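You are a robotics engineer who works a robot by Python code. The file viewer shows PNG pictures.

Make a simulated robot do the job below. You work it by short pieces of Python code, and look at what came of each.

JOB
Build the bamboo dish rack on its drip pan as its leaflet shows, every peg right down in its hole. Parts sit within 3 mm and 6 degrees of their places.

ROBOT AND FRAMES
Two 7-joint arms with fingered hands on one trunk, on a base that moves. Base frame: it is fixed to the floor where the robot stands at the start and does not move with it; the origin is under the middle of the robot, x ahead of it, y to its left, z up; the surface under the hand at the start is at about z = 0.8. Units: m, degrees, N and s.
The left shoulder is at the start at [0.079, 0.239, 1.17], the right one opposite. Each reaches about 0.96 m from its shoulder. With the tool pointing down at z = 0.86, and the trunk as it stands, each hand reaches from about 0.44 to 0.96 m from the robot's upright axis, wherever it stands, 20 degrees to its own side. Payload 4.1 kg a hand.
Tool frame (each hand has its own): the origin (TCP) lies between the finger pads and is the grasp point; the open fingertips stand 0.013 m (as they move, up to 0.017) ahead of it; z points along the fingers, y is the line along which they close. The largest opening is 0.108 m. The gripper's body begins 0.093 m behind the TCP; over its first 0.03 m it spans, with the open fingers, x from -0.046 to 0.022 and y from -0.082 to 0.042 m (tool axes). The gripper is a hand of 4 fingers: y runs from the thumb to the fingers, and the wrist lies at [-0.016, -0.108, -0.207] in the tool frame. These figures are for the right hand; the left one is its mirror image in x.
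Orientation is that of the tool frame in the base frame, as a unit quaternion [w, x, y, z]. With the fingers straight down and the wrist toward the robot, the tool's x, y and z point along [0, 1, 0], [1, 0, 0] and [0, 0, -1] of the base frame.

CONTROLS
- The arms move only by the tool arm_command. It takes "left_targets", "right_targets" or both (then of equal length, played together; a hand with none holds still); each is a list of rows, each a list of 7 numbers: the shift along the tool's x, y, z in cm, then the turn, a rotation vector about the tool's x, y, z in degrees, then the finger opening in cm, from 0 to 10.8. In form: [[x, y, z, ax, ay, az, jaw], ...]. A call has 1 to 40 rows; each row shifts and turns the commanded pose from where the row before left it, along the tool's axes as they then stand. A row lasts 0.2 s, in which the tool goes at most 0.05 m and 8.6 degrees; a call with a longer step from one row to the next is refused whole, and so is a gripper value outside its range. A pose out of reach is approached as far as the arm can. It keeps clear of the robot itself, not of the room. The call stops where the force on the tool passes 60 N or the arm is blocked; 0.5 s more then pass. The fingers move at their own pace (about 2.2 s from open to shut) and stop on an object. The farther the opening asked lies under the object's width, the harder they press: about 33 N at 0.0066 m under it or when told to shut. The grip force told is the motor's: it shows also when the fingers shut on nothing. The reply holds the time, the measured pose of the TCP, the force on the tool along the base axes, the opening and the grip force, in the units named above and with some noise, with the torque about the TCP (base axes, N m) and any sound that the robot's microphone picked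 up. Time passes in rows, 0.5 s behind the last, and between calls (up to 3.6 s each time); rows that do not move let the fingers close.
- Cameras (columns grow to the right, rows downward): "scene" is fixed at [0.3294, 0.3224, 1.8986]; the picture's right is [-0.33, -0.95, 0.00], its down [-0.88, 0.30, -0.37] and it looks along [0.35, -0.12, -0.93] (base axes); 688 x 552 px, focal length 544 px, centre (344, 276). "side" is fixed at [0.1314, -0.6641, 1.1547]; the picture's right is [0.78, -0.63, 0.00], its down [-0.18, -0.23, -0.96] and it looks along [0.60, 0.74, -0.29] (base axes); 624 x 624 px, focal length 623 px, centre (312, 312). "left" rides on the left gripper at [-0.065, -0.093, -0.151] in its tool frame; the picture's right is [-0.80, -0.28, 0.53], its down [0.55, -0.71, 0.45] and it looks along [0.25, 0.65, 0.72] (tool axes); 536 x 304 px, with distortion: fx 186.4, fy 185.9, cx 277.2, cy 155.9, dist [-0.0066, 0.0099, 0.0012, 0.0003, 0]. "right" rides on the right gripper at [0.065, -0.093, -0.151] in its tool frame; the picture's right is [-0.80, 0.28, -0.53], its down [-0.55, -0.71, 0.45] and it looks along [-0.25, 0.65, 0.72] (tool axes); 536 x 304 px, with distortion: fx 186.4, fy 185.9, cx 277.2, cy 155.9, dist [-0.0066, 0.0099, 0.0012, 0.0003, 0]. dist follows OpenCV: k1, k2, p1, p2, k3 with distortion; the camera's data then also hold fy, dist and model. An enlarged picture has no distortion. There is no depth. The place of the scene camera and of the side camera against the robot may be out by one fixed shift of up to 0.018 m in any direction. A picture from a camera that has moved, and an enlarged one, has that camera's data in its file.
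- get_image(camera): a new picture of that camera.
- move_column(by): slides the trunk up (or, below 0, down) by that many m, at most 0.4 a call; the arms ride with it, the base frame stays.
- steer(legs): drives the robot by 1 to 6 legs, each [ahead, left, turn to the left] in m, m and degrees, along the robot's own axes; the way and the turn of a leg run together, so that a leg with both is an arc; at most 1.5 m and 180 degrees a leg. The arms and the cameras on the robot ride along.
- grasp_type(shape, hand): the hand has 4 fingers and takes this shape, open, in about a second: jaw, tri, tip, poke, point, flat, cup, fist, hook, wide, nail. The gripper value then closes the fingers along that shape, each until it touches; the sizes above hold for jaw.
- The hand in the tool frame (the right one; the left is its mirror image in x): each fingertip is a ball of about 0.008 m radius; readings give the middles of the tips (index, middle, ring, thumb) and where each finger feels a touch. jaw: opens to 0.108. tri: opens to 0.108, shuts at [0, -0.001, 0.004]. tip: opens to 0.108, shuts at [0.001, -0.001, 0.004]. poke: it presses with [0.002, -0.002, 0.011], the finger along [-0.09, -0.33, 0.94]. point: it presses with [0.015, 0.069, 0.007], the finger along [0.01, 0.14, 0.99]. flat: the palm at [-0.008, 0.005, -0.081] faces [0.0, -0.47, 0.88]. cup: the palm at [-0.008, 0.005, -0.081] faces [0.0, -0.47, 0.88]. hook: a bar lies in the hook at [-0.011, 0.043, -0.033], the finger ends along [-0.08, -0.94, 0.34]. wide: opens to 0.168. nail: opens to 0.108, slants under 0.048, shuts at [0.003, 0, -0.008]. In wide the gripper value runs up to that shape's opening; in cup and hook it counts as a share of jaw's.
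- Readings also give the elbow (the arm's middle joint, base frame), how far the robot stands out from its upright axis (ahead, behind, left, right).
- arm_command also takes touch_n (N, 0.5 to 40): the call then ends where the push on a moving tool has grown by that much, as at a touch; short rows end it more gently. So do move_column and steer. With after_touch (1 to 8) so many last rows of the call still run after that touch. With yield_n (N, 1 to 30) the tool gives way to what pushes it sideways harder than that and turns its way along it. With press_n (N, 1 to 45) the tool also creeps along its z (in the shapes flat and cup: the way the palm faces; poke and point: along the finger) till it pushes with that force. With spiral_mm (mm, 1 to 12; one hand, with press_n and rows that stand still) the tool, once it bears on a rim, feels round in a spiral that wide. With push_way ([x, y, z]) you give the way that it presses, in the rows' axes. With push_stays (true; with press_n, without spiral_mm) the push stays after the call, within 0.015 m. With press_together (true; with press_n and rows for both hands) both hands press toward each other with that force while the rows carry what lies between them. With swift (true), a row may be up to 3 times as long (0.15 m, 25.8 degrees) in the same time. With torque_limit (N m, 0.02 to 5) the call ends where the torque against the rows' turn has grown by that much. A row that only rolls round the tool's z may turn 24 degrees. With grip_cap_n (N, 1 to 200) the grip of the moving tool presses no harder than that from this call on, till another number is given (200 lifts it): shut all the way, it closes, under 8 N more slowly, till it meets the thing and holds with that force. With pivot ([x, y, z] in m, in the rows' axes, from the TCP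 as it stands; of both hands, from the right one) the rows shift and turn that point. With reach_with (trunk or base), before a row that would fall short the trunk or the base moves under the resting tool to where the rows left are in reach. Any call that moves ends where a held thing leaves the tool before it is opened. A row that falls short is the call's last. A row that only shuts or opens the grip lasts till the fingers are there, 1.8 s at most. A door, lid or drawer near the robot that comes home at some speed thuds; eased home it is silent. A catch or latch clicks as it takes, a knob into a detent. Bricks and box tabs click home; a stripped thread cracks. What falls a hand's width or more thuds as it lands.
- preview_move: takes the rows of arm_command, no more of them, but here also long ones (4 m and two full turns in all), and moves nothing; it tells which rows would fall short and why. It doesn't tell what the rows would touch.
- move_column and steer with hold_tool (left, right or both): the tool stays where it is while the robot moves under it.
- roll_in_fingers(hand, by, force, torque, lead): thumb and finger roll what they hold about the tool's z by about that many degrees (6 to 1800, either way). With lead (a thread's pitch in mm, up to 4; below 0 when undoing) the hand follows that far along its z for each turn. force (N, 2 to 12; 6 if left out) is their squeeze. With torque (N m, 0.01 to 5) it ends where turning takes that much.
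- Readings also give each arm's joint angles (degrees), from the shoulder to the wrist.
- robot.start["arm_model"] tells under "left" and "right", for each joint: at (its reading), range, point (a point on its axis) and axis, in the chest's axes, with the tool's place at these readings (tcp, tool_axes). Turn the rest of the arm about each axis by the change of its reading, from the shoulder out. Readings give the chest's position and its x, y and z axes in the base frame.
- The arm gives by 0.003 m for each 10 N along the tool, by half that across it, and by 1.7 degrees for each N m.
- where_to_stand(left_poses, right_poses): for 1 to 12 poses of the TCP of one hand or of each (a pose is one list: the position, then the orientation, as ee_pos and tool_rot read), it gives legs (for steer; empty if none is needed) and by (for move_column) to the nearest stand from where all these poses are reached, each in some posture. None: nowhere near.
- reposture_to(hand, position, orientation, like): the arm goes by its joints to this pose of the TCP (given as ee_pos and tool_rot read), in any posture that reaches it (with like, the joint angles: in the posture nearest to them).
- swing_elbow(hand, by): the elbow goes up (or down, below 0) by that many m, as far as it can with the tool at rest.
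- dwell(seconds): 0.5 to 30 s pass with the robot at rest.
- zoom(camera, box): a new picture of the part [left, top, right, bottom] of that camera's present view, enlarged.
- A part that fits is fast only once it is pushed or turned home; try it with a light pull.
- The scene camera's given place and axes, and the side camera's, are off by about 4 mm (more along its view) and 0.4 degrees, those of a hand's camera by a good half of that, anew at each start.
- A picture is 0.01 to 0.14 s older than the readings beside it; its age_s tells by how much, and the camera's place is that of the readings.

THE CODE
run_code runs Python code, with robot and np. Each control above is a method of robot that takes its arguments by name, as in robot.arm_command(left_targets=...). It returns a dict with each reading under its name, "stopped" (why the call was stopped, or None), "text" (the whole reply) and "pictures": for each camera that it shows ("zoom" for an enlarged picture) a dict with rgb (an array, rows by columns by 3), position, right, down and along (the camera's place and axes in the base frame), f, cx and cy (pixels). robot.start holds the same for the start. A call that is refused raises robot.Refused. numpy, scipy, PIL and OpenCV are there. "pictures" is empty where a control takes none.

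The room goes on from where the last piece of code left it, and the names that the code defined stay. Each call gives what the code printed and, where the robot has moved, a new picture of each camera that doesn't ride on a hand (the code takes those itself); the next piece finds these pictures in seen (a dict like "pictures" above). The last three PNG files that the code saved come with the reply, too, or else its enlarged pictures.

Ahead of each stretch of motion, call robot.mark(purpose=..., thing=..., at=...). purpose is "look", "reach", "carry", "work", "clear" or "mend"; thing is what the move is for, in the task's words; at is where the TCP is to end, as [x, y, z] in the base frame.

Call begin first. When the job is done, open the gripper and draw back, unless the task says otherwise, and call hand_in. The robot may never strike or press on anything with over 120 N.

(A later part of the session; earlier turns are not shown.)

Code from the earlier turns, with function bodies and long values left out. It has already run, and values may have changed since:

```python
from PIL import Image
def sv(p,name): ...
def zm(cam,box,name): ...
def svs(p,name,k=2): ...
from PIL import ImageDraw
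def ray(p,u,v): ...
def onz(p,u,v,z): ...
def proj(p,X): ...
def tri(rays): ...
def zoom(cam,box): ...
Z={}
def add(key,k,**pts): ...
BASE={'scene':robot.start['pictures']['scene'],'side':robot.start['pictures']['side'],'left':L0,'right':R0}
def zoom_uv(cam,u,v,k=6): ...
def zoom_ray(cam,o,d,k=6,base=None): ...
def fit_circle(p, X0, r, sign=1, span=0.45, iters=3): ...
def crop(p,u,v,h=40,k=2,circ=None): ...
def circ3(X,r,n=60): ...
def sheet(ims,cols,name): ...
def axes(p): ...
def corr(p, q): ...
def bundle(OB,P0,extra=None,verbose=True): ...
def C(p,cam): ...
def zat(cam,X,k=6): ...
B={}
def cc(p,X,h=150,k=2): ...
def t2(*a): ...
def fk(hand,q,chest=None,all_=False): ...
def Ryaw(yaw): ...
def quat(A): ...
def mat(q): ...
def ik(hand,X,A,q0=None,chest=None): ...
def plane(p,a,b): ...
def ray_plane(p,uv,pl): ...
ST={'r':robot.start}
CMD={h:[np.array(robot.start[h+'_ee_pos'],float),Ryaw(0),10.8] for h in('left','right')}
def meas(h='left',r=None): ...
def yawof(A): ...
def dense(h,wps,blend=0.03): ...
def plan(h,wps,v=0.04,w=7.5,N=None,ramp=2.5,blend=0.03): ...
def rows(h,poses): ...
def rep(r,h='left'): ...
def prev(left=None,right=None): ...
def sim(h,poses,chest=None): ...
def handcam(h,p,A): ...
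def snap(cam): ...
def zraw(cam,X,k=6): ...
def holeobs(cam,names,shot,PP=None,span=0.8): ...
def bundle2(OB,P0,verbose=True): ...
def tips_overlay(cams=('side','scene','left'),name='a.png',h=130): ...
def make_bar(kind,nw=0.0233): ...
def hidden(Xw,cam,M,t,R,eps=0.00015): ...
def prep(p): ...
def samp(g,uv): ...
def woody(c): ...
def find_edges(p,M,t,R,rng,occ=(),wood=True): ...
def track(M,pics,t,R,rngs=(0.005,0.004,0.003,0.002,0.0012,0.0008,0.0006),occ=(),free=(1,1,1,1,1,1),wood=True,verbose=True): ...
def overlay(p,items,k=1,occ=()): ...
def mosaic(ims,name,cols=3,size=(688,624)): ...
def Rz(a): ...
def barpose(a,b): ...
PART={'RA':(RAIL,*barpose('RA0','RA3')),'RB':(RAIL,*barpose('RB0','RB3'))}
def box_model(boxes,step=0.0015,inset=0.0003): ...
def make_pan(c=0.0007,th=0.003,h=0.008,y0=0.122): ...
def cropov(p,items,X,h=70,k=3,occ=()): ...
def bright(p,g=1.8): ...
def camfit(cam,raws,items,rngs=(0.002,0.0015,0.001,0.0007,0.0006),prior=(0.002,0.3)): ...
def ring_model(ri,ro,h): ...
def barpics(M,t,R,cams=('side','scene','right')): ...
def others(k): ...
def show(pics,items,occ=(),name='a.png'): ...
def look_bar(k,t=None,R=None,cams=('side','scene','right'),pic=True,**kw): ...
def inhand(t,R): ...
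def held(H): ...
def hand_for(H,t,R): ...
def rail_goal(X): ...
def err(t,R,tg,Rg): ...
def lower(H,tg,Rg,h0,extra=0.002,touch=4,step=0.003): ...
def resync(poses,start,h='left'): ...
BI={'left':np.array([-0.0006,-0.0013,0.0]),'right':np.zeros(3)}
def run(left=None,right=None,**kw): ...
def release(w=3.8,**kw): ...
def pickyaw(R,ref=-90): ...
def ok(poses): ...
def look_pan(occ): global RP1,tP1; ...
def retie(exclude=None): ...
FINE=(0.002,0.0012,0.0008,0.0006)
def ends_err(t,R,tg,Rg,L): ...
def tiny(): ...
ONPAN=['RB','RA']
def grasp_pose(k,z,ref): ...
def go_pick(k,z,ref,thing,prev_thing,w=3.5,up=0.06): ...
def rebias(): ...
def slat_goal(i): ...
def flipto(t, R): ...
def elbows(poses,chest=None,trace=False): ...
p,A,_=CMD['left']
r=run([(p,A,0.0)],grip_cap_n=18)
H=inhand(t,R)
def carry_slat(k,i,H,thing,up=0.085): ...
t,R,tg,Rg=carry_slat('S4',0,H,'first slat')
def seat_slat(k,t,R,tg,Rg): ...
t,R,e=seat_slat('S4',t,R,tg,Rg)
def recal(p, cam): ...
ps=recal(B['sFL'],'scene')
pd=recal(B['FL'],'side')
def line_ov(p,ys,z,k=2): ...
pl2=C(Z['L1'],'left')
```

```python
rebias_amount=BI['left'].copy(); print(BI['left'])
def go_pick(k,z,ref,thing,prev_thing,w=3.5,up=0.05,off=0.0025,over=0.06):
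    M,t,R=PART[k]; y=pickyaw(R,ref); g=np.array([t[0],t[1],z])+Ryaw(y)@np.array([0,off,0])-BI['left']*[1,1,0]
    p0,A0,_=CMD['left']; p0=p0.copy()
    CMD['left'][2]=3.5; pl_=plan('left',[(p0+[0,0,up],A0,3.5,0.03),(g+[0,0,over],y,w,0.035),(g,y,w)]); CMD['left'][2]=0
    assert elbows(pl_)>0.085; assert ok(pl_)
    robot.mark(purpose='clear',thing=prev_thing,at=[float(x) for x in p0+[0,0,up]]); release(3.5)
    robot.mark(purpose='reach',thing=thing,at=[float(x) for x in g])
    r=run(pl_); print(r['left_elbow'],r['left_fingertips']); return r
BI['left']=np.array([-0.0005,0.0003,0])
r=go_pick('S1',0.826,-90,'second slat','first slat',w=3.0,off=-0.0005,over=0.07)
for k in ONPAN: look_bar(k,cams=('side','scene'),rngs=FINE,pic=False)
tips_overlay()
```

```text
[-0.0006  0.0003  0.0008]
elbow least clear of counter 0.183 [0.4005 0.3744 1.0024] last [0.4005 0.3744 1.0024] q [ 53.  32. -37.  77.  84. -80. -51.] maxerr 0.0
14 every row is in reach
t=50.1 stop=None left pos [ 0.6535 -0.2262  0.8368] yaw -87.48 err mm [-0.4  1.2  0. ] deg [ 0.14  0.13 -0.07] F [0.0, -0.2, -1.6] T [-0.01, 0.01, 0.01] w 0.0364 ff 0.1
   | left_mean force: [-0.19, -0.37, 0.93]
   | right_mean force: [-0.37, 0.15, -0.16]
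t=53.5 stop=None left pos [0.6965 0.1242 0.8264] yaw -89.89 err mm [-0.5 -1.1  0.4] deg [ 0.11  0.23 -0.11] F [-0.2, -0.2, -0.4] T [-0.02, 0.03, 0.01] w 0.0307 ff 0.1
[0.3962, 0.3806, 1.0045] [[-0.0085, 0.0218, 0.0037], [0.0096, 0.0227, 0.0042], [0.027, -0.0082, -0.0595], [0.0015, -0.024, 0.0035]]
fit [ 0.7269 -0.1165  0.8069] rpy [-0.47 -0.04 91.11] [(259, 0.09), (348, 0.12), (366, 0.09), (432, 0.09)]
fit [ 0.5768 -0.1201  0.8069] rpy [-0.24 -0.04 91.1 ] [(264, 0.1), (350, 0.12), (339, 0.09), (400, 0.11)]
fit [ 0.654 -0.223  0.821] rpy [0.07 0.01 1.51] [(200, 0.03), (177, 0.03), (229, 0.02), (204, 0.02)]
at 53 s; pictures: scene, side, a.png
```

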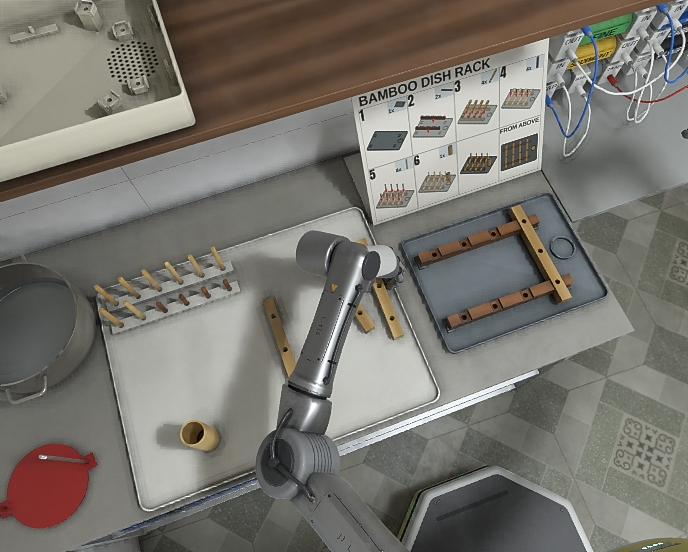

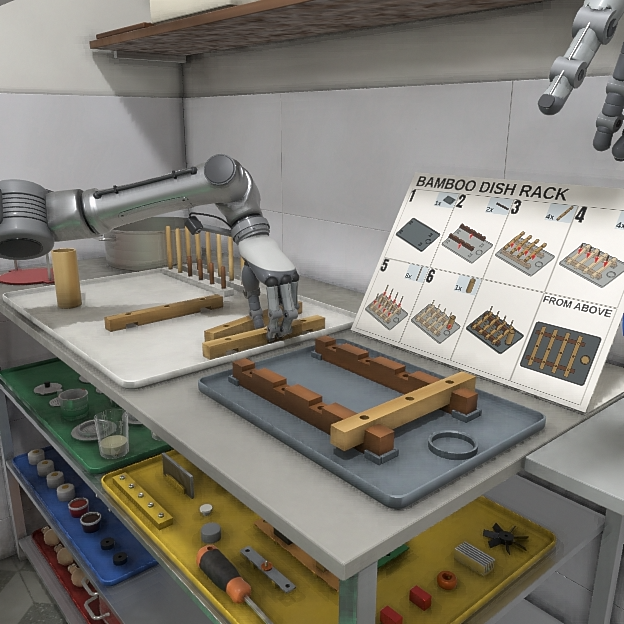

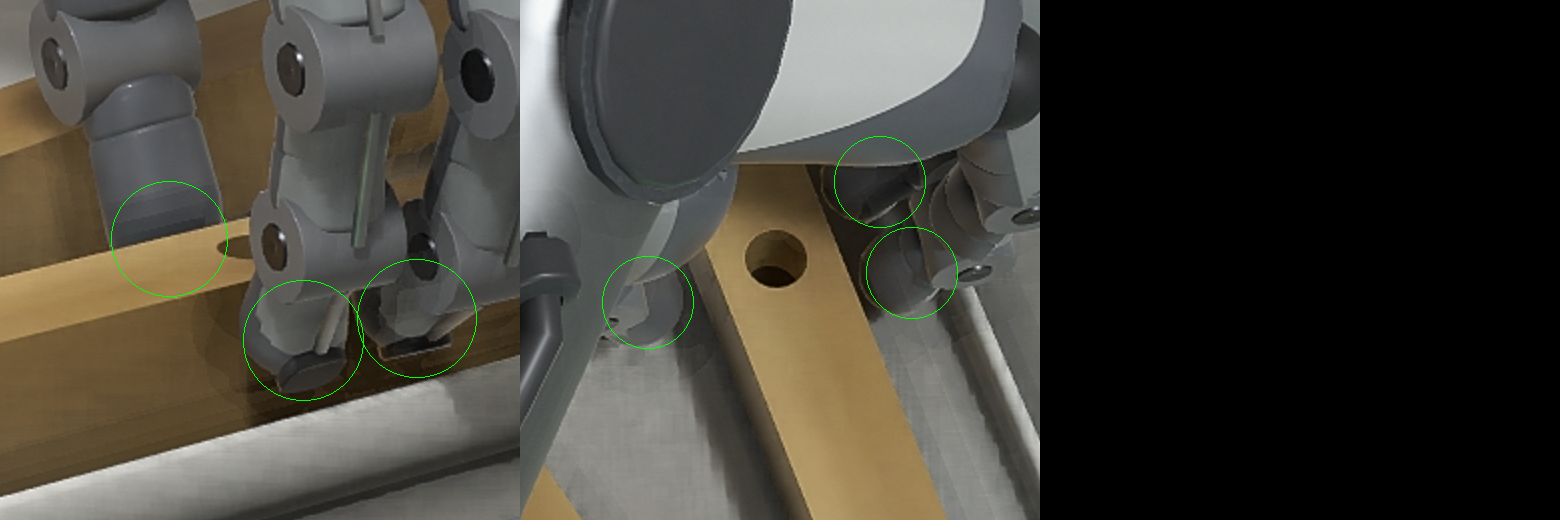

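```python
def grip_slat(k,dz=0):
    p,A,j=CMD['left']; p=p+[0,0,dz]
    r=run(([(p,A,j)] if dz else [])+[(p,A,0.0)],grip_cap_n=18); print(r['left_fingertips'])
    assert r['left_finger_force']>12
    t,R=look_bar(k,cams=('side','scene'),pic=False); return inhand(t,R)
H=grip_slat('S1',-0.0015); print(H[0])
t,R,tg,Rg=carry_slat('S1',1,H,'second slat',up=0.065)
```

```text
t=54.7 stop=None left pos [0.6967 0.1248 0.8269] yaw -89.89 err mm [-0.3 -0.5  2.4] deg [ 0.11  0.23 -0.11] F [-0.1, 0.8, -0.3] T [-0.03, 0.0, 0.0] w 0.019 ff 18.0
   | left_touch: [[-0.0096, 0.0099, 0.0032], [0.0096, 0.0104, 0.0043], -, [0.0008, -0.0127, 0.0028]]
[[-0.009, 0.0158, 0.0041], [0.0084, 0.0166, 0.0044], [0.0274, -0.0078, -0.0621], [-0.0002, -0.0188, 0.0032]]
fit [0.6963 0.1273 0.8062] rpy [0.06 0.01 0.85] [(206, 0.06), (187, 0.07), (187, 0.05), (88, 0.04)]
[-0.0007 -0.002   0.0183]
elbow least clear of counter 0.186 [0.4015 0.3758 1.0053] last [0.4357 0.2018 1.0183] q [ 64.   8. -47.  73.  71. -72. -28.] maxerr 0.0
12 every row is in reach
t=57.6 stop=None left pos [ 0.6505 -0.1544  0.8624] yaw -89.31 err mm [-2.6  0.9  1.2] deg [ 0.29 -0.1  -0.04] F [0.2, -0.4, -1.3] T [-0.03, -0.02, 0.01] w 0.0164 ff 17.8
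   | left_touch: [[-0.0092, 0.0114, 0.004], [0.0103, 0.0098, 0.0038], -, [0.0008, -0.0121, 0.0028]]
[0.4359, 0.2096, 1.016] [[-0.0089, 0.0152, 0.0033], [0.0103, 0.015, 0.0046], [0.026, -0.0044, -0.071], [0.0001, -0.017, 0.0027]]
camfit right [ 0.5472 -0.1251  1.5106] [ 0.0109 -0.0886 -0.0389] med 0.08981385299160183 1911
fit [ 0.6522 -0.1526  0.8428] rpy [ 1.55 -0.27  2.45] [(202, 0.05), (144, 0.07), (149, 0.03), (19, 0.04), (150, 0.02), (124, 0.03)]
part err mm [-0.19  0.75 21.89] deg (base axes) [ 1.56 -0.22  1.1 ]
ends (along,across,up) mm [-0.16 -0.69 21.54] [-0.19  2.19 22.25]
at 58 s; pictures: scene, side, a.png
```

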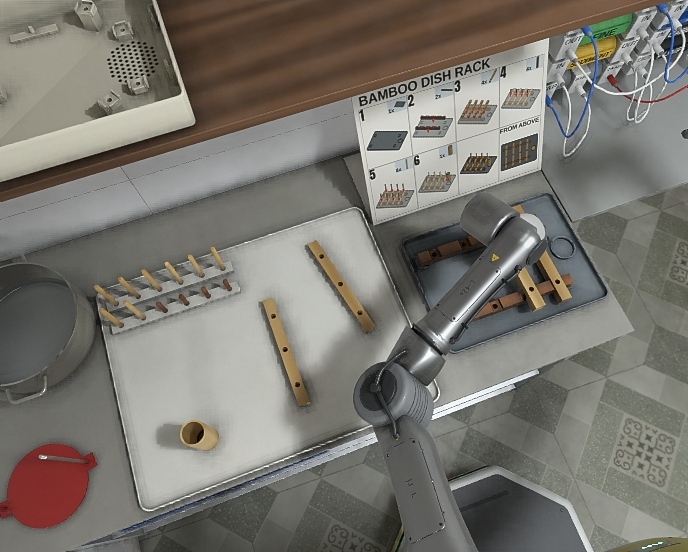

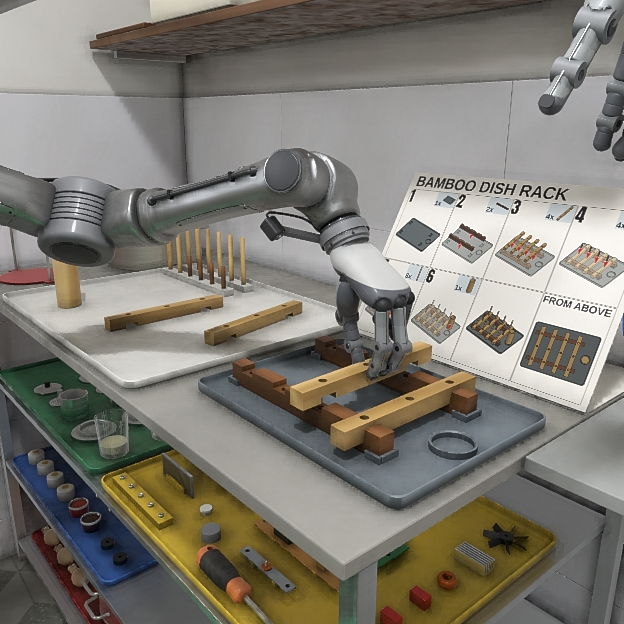

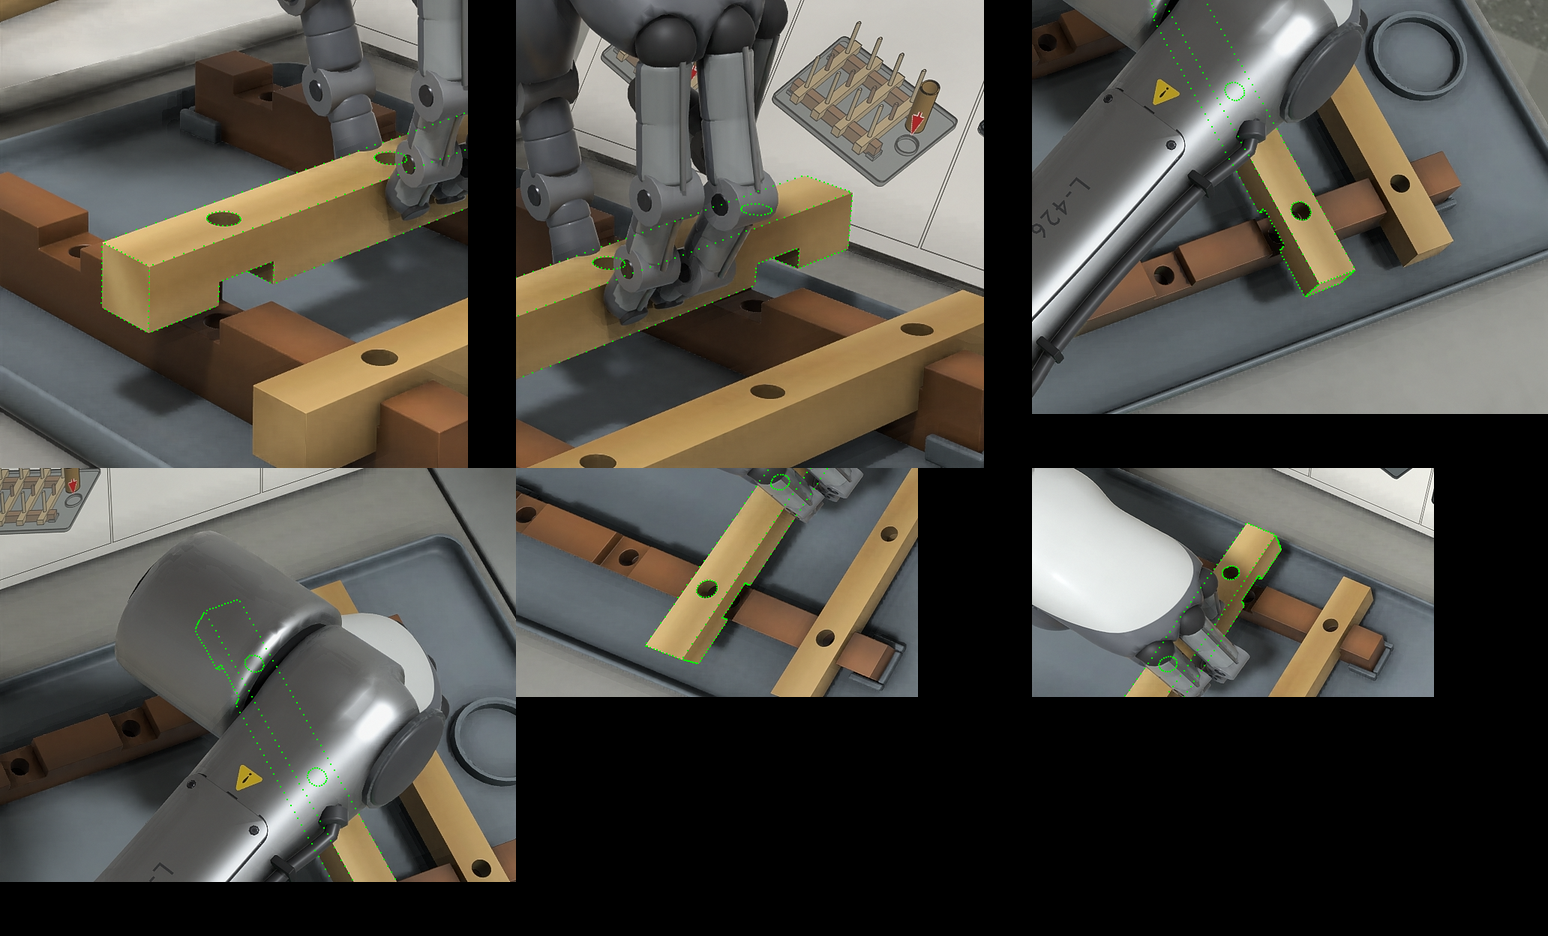

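```python
t,R,e=seat_slat('S1',t,R,tg,Rg)
```

```text
t=58.7 stop=None left pos [ 0.6537 -0.1559  0.8508] yaw -90.23 err mm [ 0.4 -0.3  0.9] deg [ 0.25 -0.1   0.15] F [-0.3, -0.9, -0.7] T [0.03, 0.03, 0.01] w 0.0165 ff 17.6
   | left_touch: [[-0.0082, 0.0094, 0.0042], [0.0102, 0.01, 0.0041], -, [0.0009, -0.012, 0.0031]]
camfit right [ 0.6173 -0.4526  1.4715] [-0.0235 -0.0827 -0.0511] med 0.09603231661169995 1798
fit [ 0.6536 -0.1531  0.8309] rpy [ 0.07 -0.12  1.47] [(192, 0.06), (143, 0.06), (152, 0.03), (25, 0.02), (147, 0.02), (126, 0.04)]
part err mm [ 1.17  0.24 10.05] deg (base axes) [ 0.07 -0.12  0.12]
ends (along,across,up) mm [1.17 0.06 9.89] [ 1.17  0.36 10.21]
t=60.2 stop=None left pos [ 0.6521 -0.1555  0.8418] yaw -90.69 err mm [-0.3  0.2  4. ] deg [ 0.09 -0.23 -0.2 ] F [-0.6, 1.1, 4.6] T [0.03, 0.01, 0.0] w 0.0165 ff 18.4
   | left_touch: [[-0.0093, 0.0103, 0.0036], [0.0105, 0.0105, 0.0037], -, [0.0009, -0.0118, 0.0023]]
camfit right [-1.437   2.4078  1.6087] [ 0.1481 -0.1172  0.1067] med 0.09493767673616862 1890
fit [ 0.6524 -0.1528  0.821 ] rpy [ 0.13 -0.01  1.25] [(179, 0.05), (120, 0.04), (136, 0.03), (25, 0.03), (139, 0.08), (110, 0.03)]
part err mm [-0.04  0.56  0.18] deg (base axes) [ 0.14 -0.01 -0.11]
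ends (along,across,up) mm [-0.03  0.7   0.17] [-0.03  0.41  0.2 ]
at 60 s; pictures: scene, side, a.png
```

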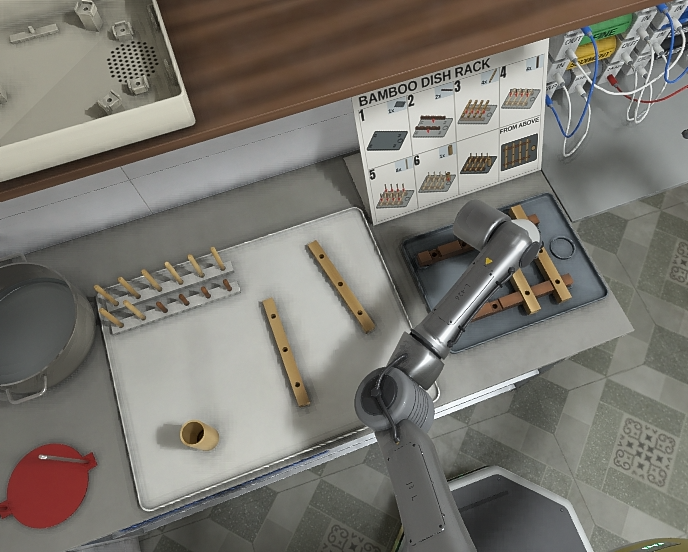

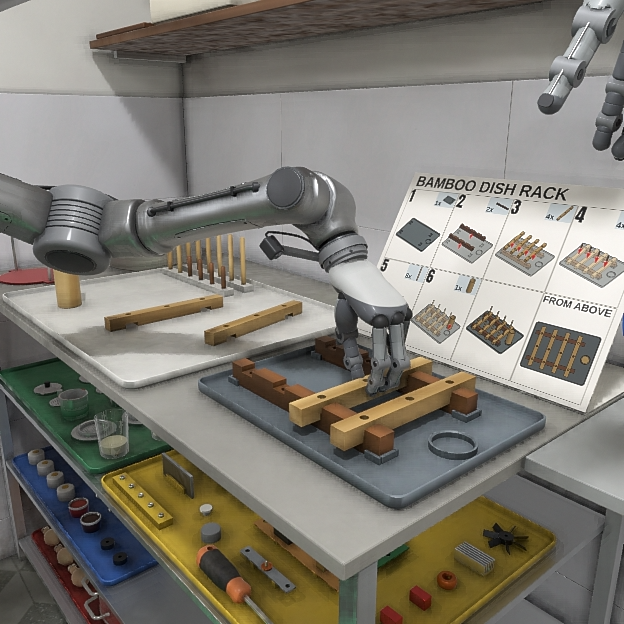

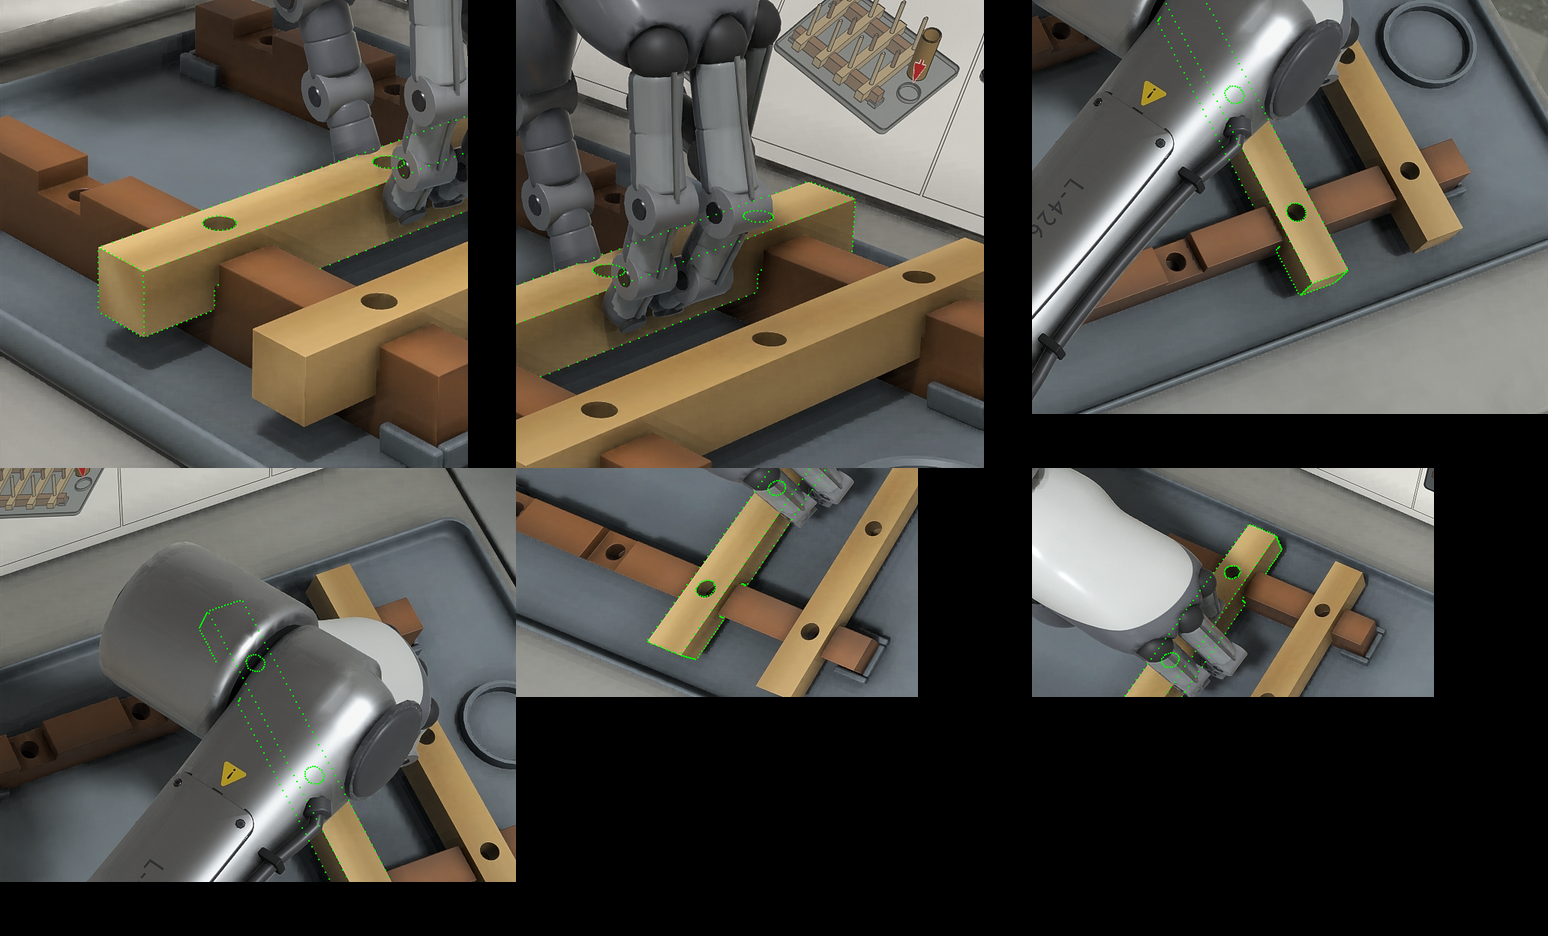

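```python
ONPAN.append('S1')
BI['left']=np.array([-0.0007,0.0,0])
r=go_pick('S2',0.8225,-90,'third slat','second slat',w=3.5,up=0.055,over=0.07)
for k in ONPAN: look_bar(k,cams=('side','scene'),rngs=FINE,pic=False)
H=grip_slat('S2'); print(H[0])
t,R,tg,Rg=carry_slat('S2',2,H,'third slat',up=0.065)
```

```text
elbow least clear of counter 0.189 [0.3893 0.403  1.0076] last [0.3893 0.403  1.0076] q [ 51.  36. -34.  74.  82. -76. -47.] maxerr 0.0
15 every row is in reach
t=62.1 stop=None left pos [ 0.653  -0.155   0.8387] yaw -90.57 err mm [0.6 0.7 0.9] deg [ 0.2  -0.11 -0.08] F [-0.1, -0.3, -0.2] T [-0.02, 0.01, 0.01] w 0.0343 ff 0.1
   | left_mean force: [-0.27, -0.13, 0.18]
   | right_mean force: [-0.05, -0.22, 0.07]
t=65.4 stop=None left pos [0.7285 0.1982 0.8215] yaw -76.45 err mm [ 0.2  0.4 -1. ] deg [-0.03  0.23  0.03] F [0.8, 0.2, 0.3] T [0.05, 0.03, -0.01] w 0.0343 ff 0.1
[0.3867, 0.4048, 1.0049] [[-0.009, 0.0253, 0.004], [0.0101, 0.0245, 0.0049], [0.0273, -0.0083, -0.0601], [0.0023, -0.0265, 0.0031]]
fit [ 0.727  -0.1165  0.8069] rpy [-0.46 -0.05 91.12] [(178, 0.07), (267, 0.1), (279, 0.1), (344, 0.09)]
fit [ 0.5769 -0.1198  0.8068] rpy [-0.23 -0.03 91.11] [(189, 0.09), (278, 0.11), (233, 0.1), (318, 0.12)]
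fit [ 0.6541 -0.2228  0.821 ] rpy [0.08 0.01 1.43] [(200, 0.04), (179, 0.03), (229, 0.02), (205, 0.02)]
fit [ 0.6528 -0.1527  0.8211] rpy [0.08 0.01 1.26] [(201, 0.04), (178, 0.03), (227, 0.02), (205, 0.02)]
t=66.9 stop=None left pos [0.7285 0.198  0.8217] yaw -76.45 err mm [ 0.2  0.2 -0.8] deg [0.1  0.13 0.03] F [0.0, -0.5, -0.1] T [-0.04, 0.02, -0.01] w 0.0169 ff 18.3
   | left_mean force: [-0.15, -0.15, -0.02]
   | left_touch: [[-0.0088, 0.0109, 0.0037], [0.0091, 0.0082, 0.0036], -, [0.0014, -0.012, 0.0029]]
   | right_mean force: [-0.12, -0.08, -0.12]
[[-0.0095, 0.0148, 0.0045], [0.0088, 0.0157, 0.0042], [0.0273, -0.0072, -0.065], [0.0015, -0.0179, 0.0032]]
fit [0.7266 0.2012 0.8064] rpy [ 0.75 -0.03 14.27] [(246, 0.09), (238, 0.08), (200, 0.05), (121, 0.04)]
[-0.0009 -0.0037  0.0161]
elbow least clear of counter 0.180 [0.4274 0.2619 1.0001] last [0.4274 0.2619 1.0001] q [ 59.  16. -44.  82.  73. -75. -29.] maxerr 0.0
12 every row is in reach
t=69.8 stop=None left pos [ 0.651  -0.0876  0.8594] yaw -89.54 err mm [-1.  -0.9  0.3] deg [ 0.06  0.22 -0.05] F [0.1, 0.0, -0.1] T [0.01, -0.01, 0.03] w 0.0162 ff 17.8
   | left_touch: [[-0.0103, 0.0096, 0.0044], [0.0091, 0.01, 0.0042], -, [-0.0005, -0.0126, 0.0031]]
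[0.4253, 0.2681, 0.9993] [[-0.0104, 0.0135, 0.0039], [0.0088, 0.0157, 0.0042], [0.027, -0.004, -0.0708], [0.0015, -0.0179, 0.0032]]
camfit right [0.3159 0.6361 0.7007] [ 0.0195 -0.0939  0.0008] med 0.06249333565751542 2493
fit [ 0.6498 -0.0836  0.8427] rpy [ 0.46  0.49 -0.92] [(203, 0.06), (167, 0.06), (155, 0.04), (24, 0.04), (148, 0.03), (134, 0.03)]
part err mm [-1.32 -0.42 21.83] deg (base axes) [ 0.46  0.49 -2.19]
ends (along,across,up) mm [-1.27  2.47 22.48] [-1.39 -3.25 21.19]
at 70 s; pictures: scene, side, a.png
```

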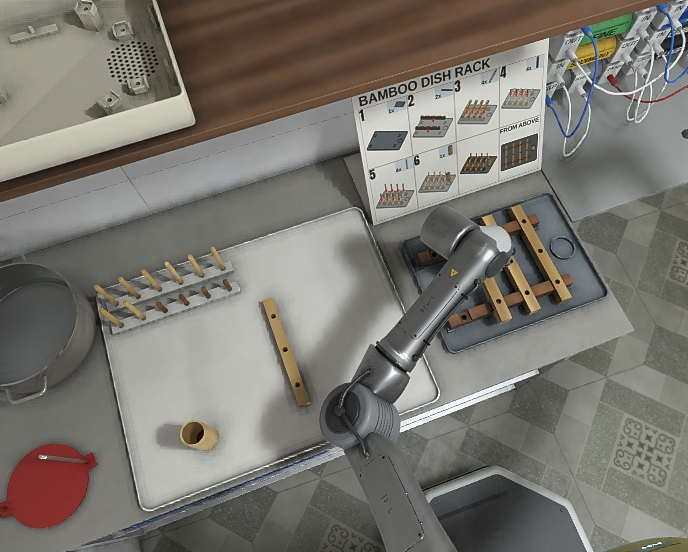

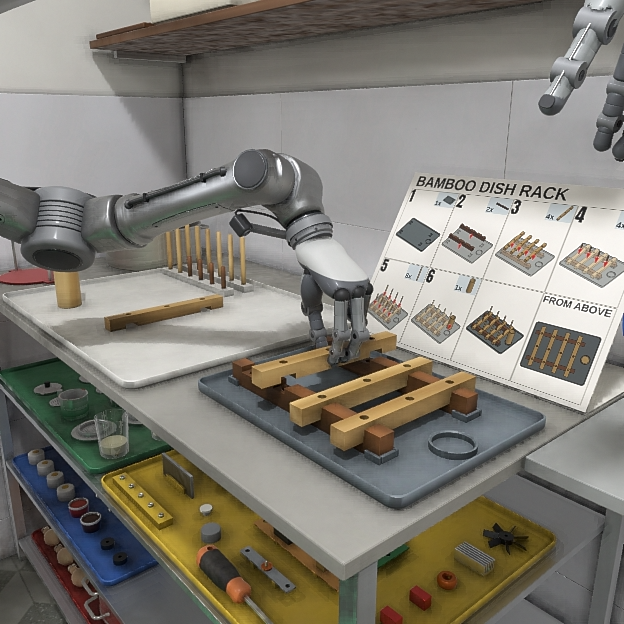

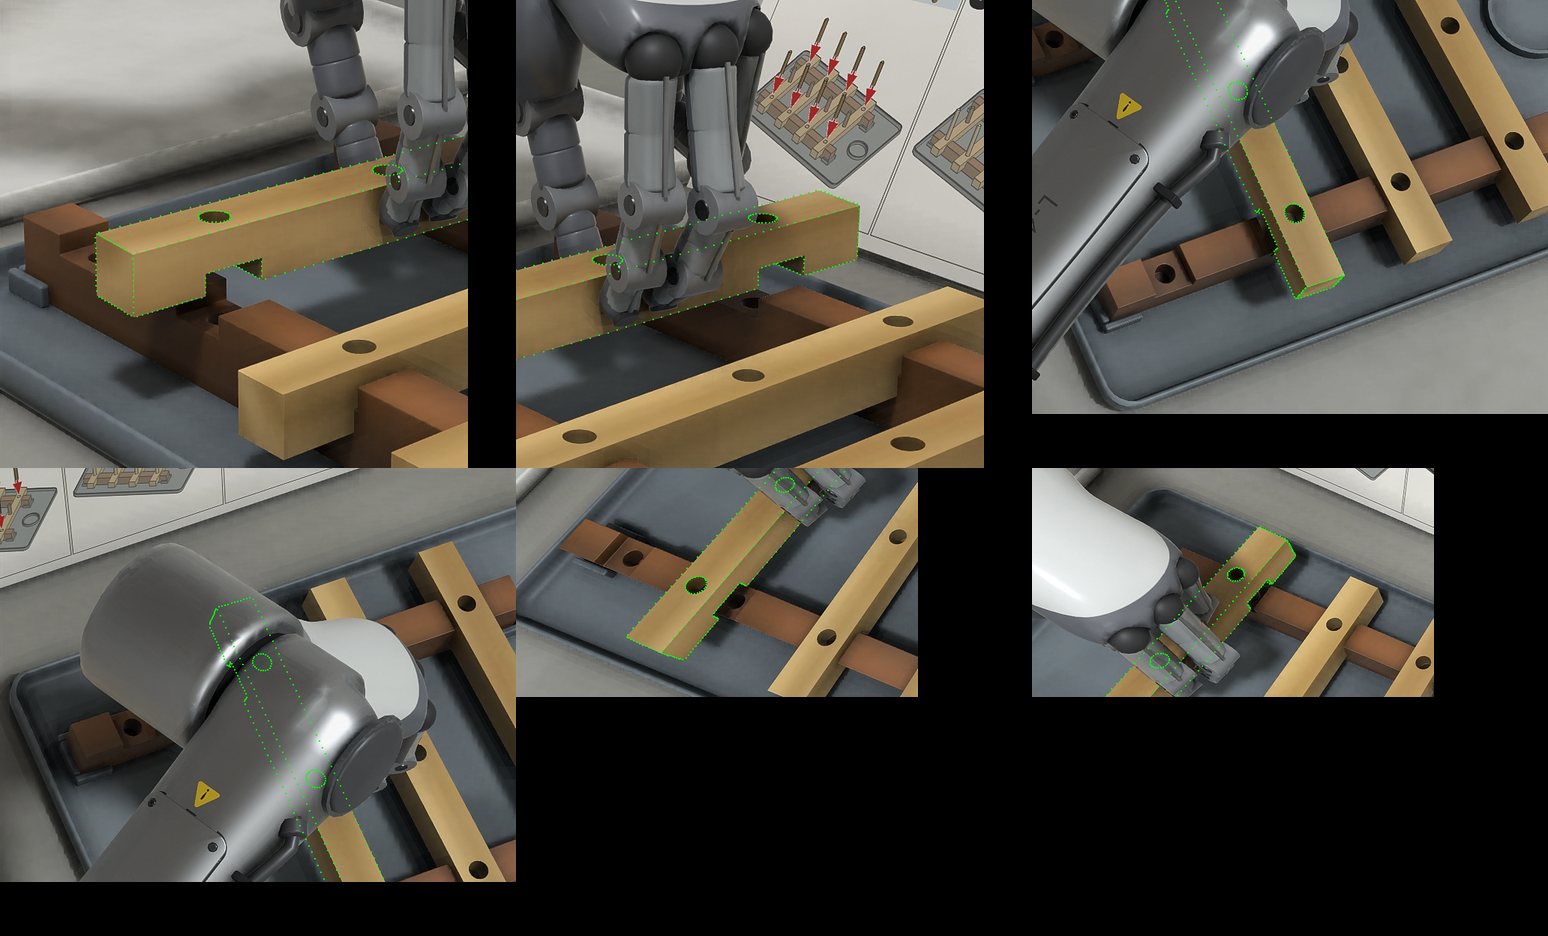

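```python
t,R,e=seat_slat('S2',t,R,tg,Rg)
```

```text
t=70.9 stop=None left pos [ 0.6526 -0.0855  0.8488] yaw -87.37 err mm [-0.7  0.5  1. ] deg [ 0.41 -0.07 -0.05] F [0.2, 0.4, -0.7] T [-0.01, 0.01, 0.0] w 0.0166 ff 17.9
   | left_touch: [[-0.0101, 0.0092, 0.0039], [0.0087, 0.01, 0.0035], -, [-0.0002, -0.0131, 0.0028]]
camfit right [0.4989 0.5417 0.7027] [ 0.0093 -0.0921 -0.0012] med 0.059145164851826956 2416
fit [ 0.6515 -0.0822  0.8323] rpy [ 0.89 -0.24  1.45] [(196, 0.06), (156, 0.07), (150, 0.03), (20, 0.03), (150, 0.04), (132, 0.05)]
part err mm [ 0.36  0.96 11.43] deg (base axes) [ 0.9  -0.22  0.19]
ends (along,across,up) mm [ 0.38  0.71 11.12] [ 0.38  1.2  11.73]
t=72.5 stop=None left pos [ 0.6521 -0.0863  0.8364] yaw -87.25 err mm [-1.   0.3  2. ] deg [0.38 0.15 0.24] F [-0.5, -0.4, 3.3] T [0.02, -0.03, 0.03] w 0.0162 ff 18.1
   | left_touch: [[-0.011, 0.0091, 0.0041], [0.0094, 0.0101, 0.0038], -, [0.0001, -0.0123, 0.0028]]
camfit right [-0.2577  0.2615  1.7505] [-0.0079 -0.0879 -0.0095] med 0.06473803081809086 2481
fit [ 0.6512 -0.083   0.8211] rpy [0.17 0.01 1.29] [(173, 0.04), (125, 0.03), (134, 0.03), (26, 0.02), (139, 0.03), (113, 0.03)]
part err mm [0.12 0.24 0.19] deg (base axes) [0.17 0.02 0.03]
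ends (along,across,up) mm [0.13 0.2  0.2 ] [0.13 0.27 0.17]
at 73 s; pictures: scene, side, a.png
```

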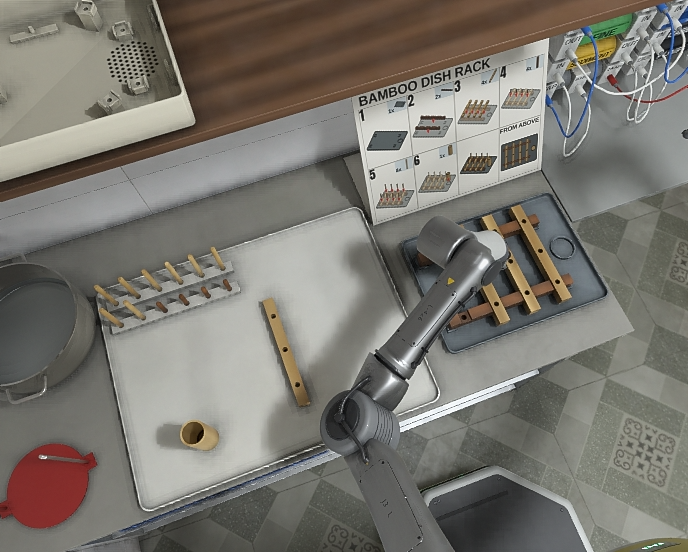

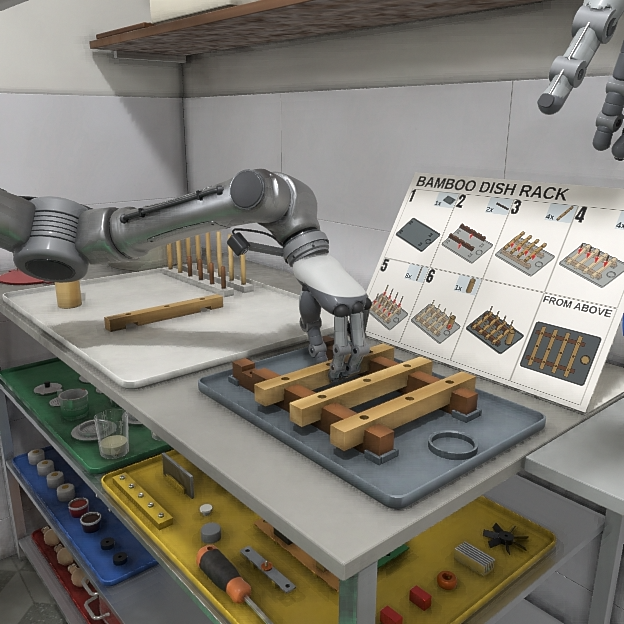

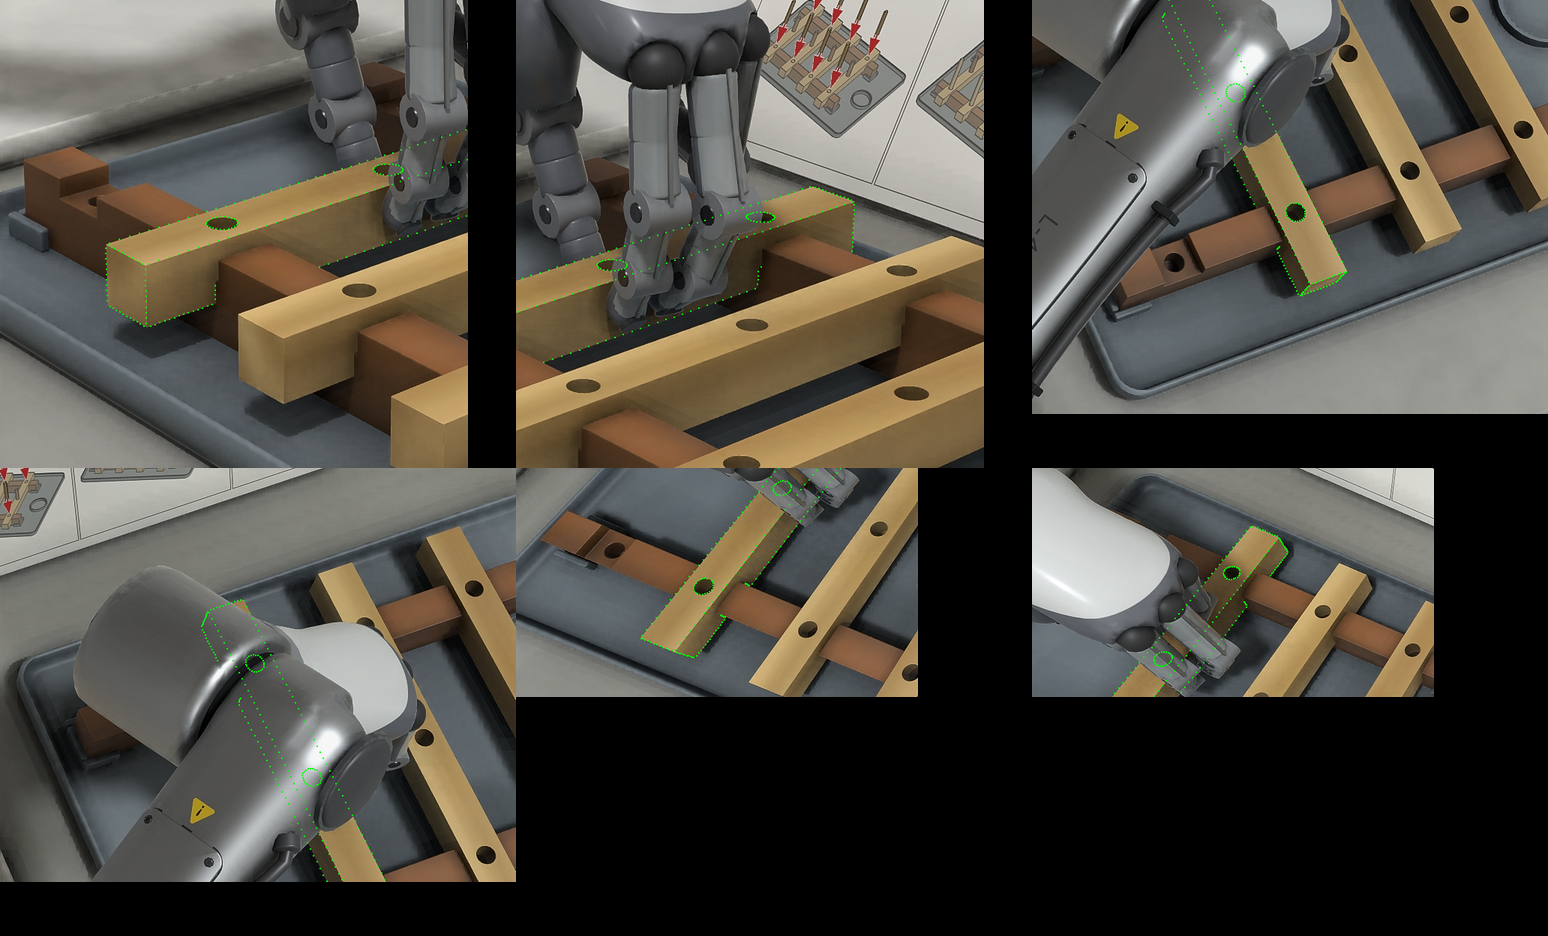

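```python
ONPAN.append('S2')
CUPTOP=np.array([0.5165,0.5414,0.917])
def segd(X,a,b):
    d=b-a; s=np.clip((X-a)@d/(d@d),0,1); return np.linalg.norm(a+s*d-X)
def elbows(poses,chest=None,trace=False):
    q=np.array(ST['r']['left_joint angles'],float); out=[]; mx=0; dc=9
    chest=np.array(ST['r']['chest position']) if chest is None else chest
    for p,A,_ in poses:
        q,e=ik('left',p,A,q,chest); mx=max(mx,e); J=fk('left',q,chest,True)[2]; out.append(J[3])
        dc=min(dc,segd(CUPTOP,J[3],J[5]),segd(CUPTOP,J[1],J[3]),np.linalg.norm(CUPTOP-p-A@np.array([-0.065,-0.093,-0.151]))+0.025)
    out=np.array(out); clr=np.hypot(np.maximum(0.415-out[:,0],0),np.maximum(out[:,2]-0.82,0))
    print('elbow least clear of counter %.3f'%clr.min(),out[clr.argmin()],'arm axis to cup %.3f'%dc,'last',out[-1],'q',np.round(q),'maxerr',round(mx,1))
    if trace: print(out)
    return min(clr.min(),dc)
BI['left']=np.array([-0.0005,0.0003,0])
r=go_pick('S3',0.823,-90,'fourth slat','third slat',w=3.5,up=0.055,over=0.07)
for k in ONPAN: look_bar(k,cams=('side','scene'),rngs=FINE,pic=False)
H=grip_slat('S3'); print(H[0])
t,R,tg,Rg=carry_slat('S3',3,H,'fourth slat',up=0.065)
```

```text
elbow least clear of counter 0.167 [0.4217 0.267  0.9872] arm axis to cup 0.123 last [0.3037 0.5052 1.0086] q [ 38.  52. -24.  85.  95. -86. -63.] maxerr 0.0
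16 every row is in reach
t=74.8 stop=None left pos [ 0.6538 -0.0859  0.8361] yaw -87.25 err mm [0.7 0.7 1.7] deg [0.38 0.15 0.24] F [-0.6, 0.2, -0.6] T [0.0, 0.03, 0.01] w 0.0349 ff 0.0
   | left_mean force: [-0.4, -0.07, 0.35]
   | right_mean force: [-0.18, 0.05, -0.1]
t=79.2 stop=None left pos [0.6307 0.3479 0.823 ] yaw -87.94 err mm [-0.2  0.   0. ] deg [-0.11 -0.    0.13] F [0.6, -0.4, 0.8] T [0.02, 0.01, -0.04] w 0.0351 ff 0.0
[0.302, 0.5096, 1.0066] [[-0.0083, 0.025, 0.005], [0.0097, 0.0255, 0.005], [0.0262, -0.0077, -0.0605], [0.0013, -0.0264, 0.0031]]
fit [ 0.727  -0.1165  0.8069] rpy [-0.45 -0.04 91.11] [(145, 0.08), (187, 0.09), (192, 0.14), (248, 0.1)]
fit [ 0.577  -0.1198  0.8068] rpy [-0.26 -0.04 91.1 ] [(157, 0.09), (205, 0.11), (164, 0.11), (240, 0.1)]
fit [ 0.6541 -0.2228  0.821 ] rpy [0.09 0.01 1.42] [(200, 0.04), (179, 0.03), (229, 0.02), (204, 0.02)]
fit [ 0.6528 -0.1527  0.8211] rpy [0.1  0.01 1.25] [(202, 0.05), (178, 0.03), (229, 0.02), (203, 0.02)]
fit [ 0.6516 -0.0827  0.8211] rpy [0.1  0.   1.28] [(202, 0.04), (179, 0.03), (222, 0.02), (201, 0.02)]
t=80.7 stop=None left pos [0.6311 0.3488 0.8241] yaw -87.94 err mm [0.2 0.9 1.1] deg [-0.11 -0.    0.13] F [0.0, -0.5, 0.0] T [-0.04, 0.0, -0.02] w 0.0163 ff 18.3
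   | left_mean force: [-0.06, -0.22, 0.09]
   | left_touch: [[-0.0101, 0.0096, 0.0042], [0.0089, 0.01, 0.0044], -, [0.0002, -0.0121, 0.0027]]
   | right_mean force: [-0.02, -0.18, 0.04]
[[-0.0101, 0.0151, 0.0044], [0.009, 0.0165, 0.0044], [0.0264, -0.0067, -0.0662], [0.0004, -0.0165, 0.0025]]
fit [0.6301 0.3511 0.8067] rpy [ 1.45 -0.12  1.63] [(204, 0.09), (186, 0.07), (200, 0.03), (120, 0.03)]
[-0.0008 -0.0032  0.0163]
elbow least clear of counter 0.169 [0.4126 0.32   0.9894] arm axis to cup 0.128 last [0.4126 0.32   0.9894] q [ 54.  24. -41.  89.  76. -77. -31.] maxerr 0.0
14 every row is in reach
t=84.7 stop=None left pos [ 0.6499 -0.0149  0.8585] yaw -88.28 err mm [-0.8  1.1 -0.8] deg [0.08 0.01 0.18] F [0.0, 0.3, -1.1] T [-0.02, 0.02, 0.01] w 0.016 ff 18.4
   | left_touch: [[-0.0101, 0.0101, 0.004], [0.0091, 0.0104, 0.0039], -, [0.001, -0.0122, 0.0021]]
[0.4109, 0.3244, 0.989] [[-0.0101, 0.0151, 0.0044], [0.0088, 0.0153, 0.0038], [0.027, -0.0049, -0.0703], [0.0004, -0.0165, 0.0025]]
camfit right [-0.1556  0.4828  2.1547] [-0.0157 -0.1315 -0.0266] med 0.05011051115478449 2971
fit [ 0.6505 -0.0131  0.8418] rpy [ 0.24 -0.04  0.83] [(201, 0.08), (176, 0.06), (155, 0.03), (37, 0.06), (154, 0.05), (139, 0.05)]
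part err mm [ 0.69  0.07 20.88] deg (base axes) [ 0.24 -0.04 -0.41]
ends (along,across,up) mm [ 0.69  0.59 20.82] [ 0.69 -0.49 20.93]
at 85 s; pictures: scene, side, a.png
```

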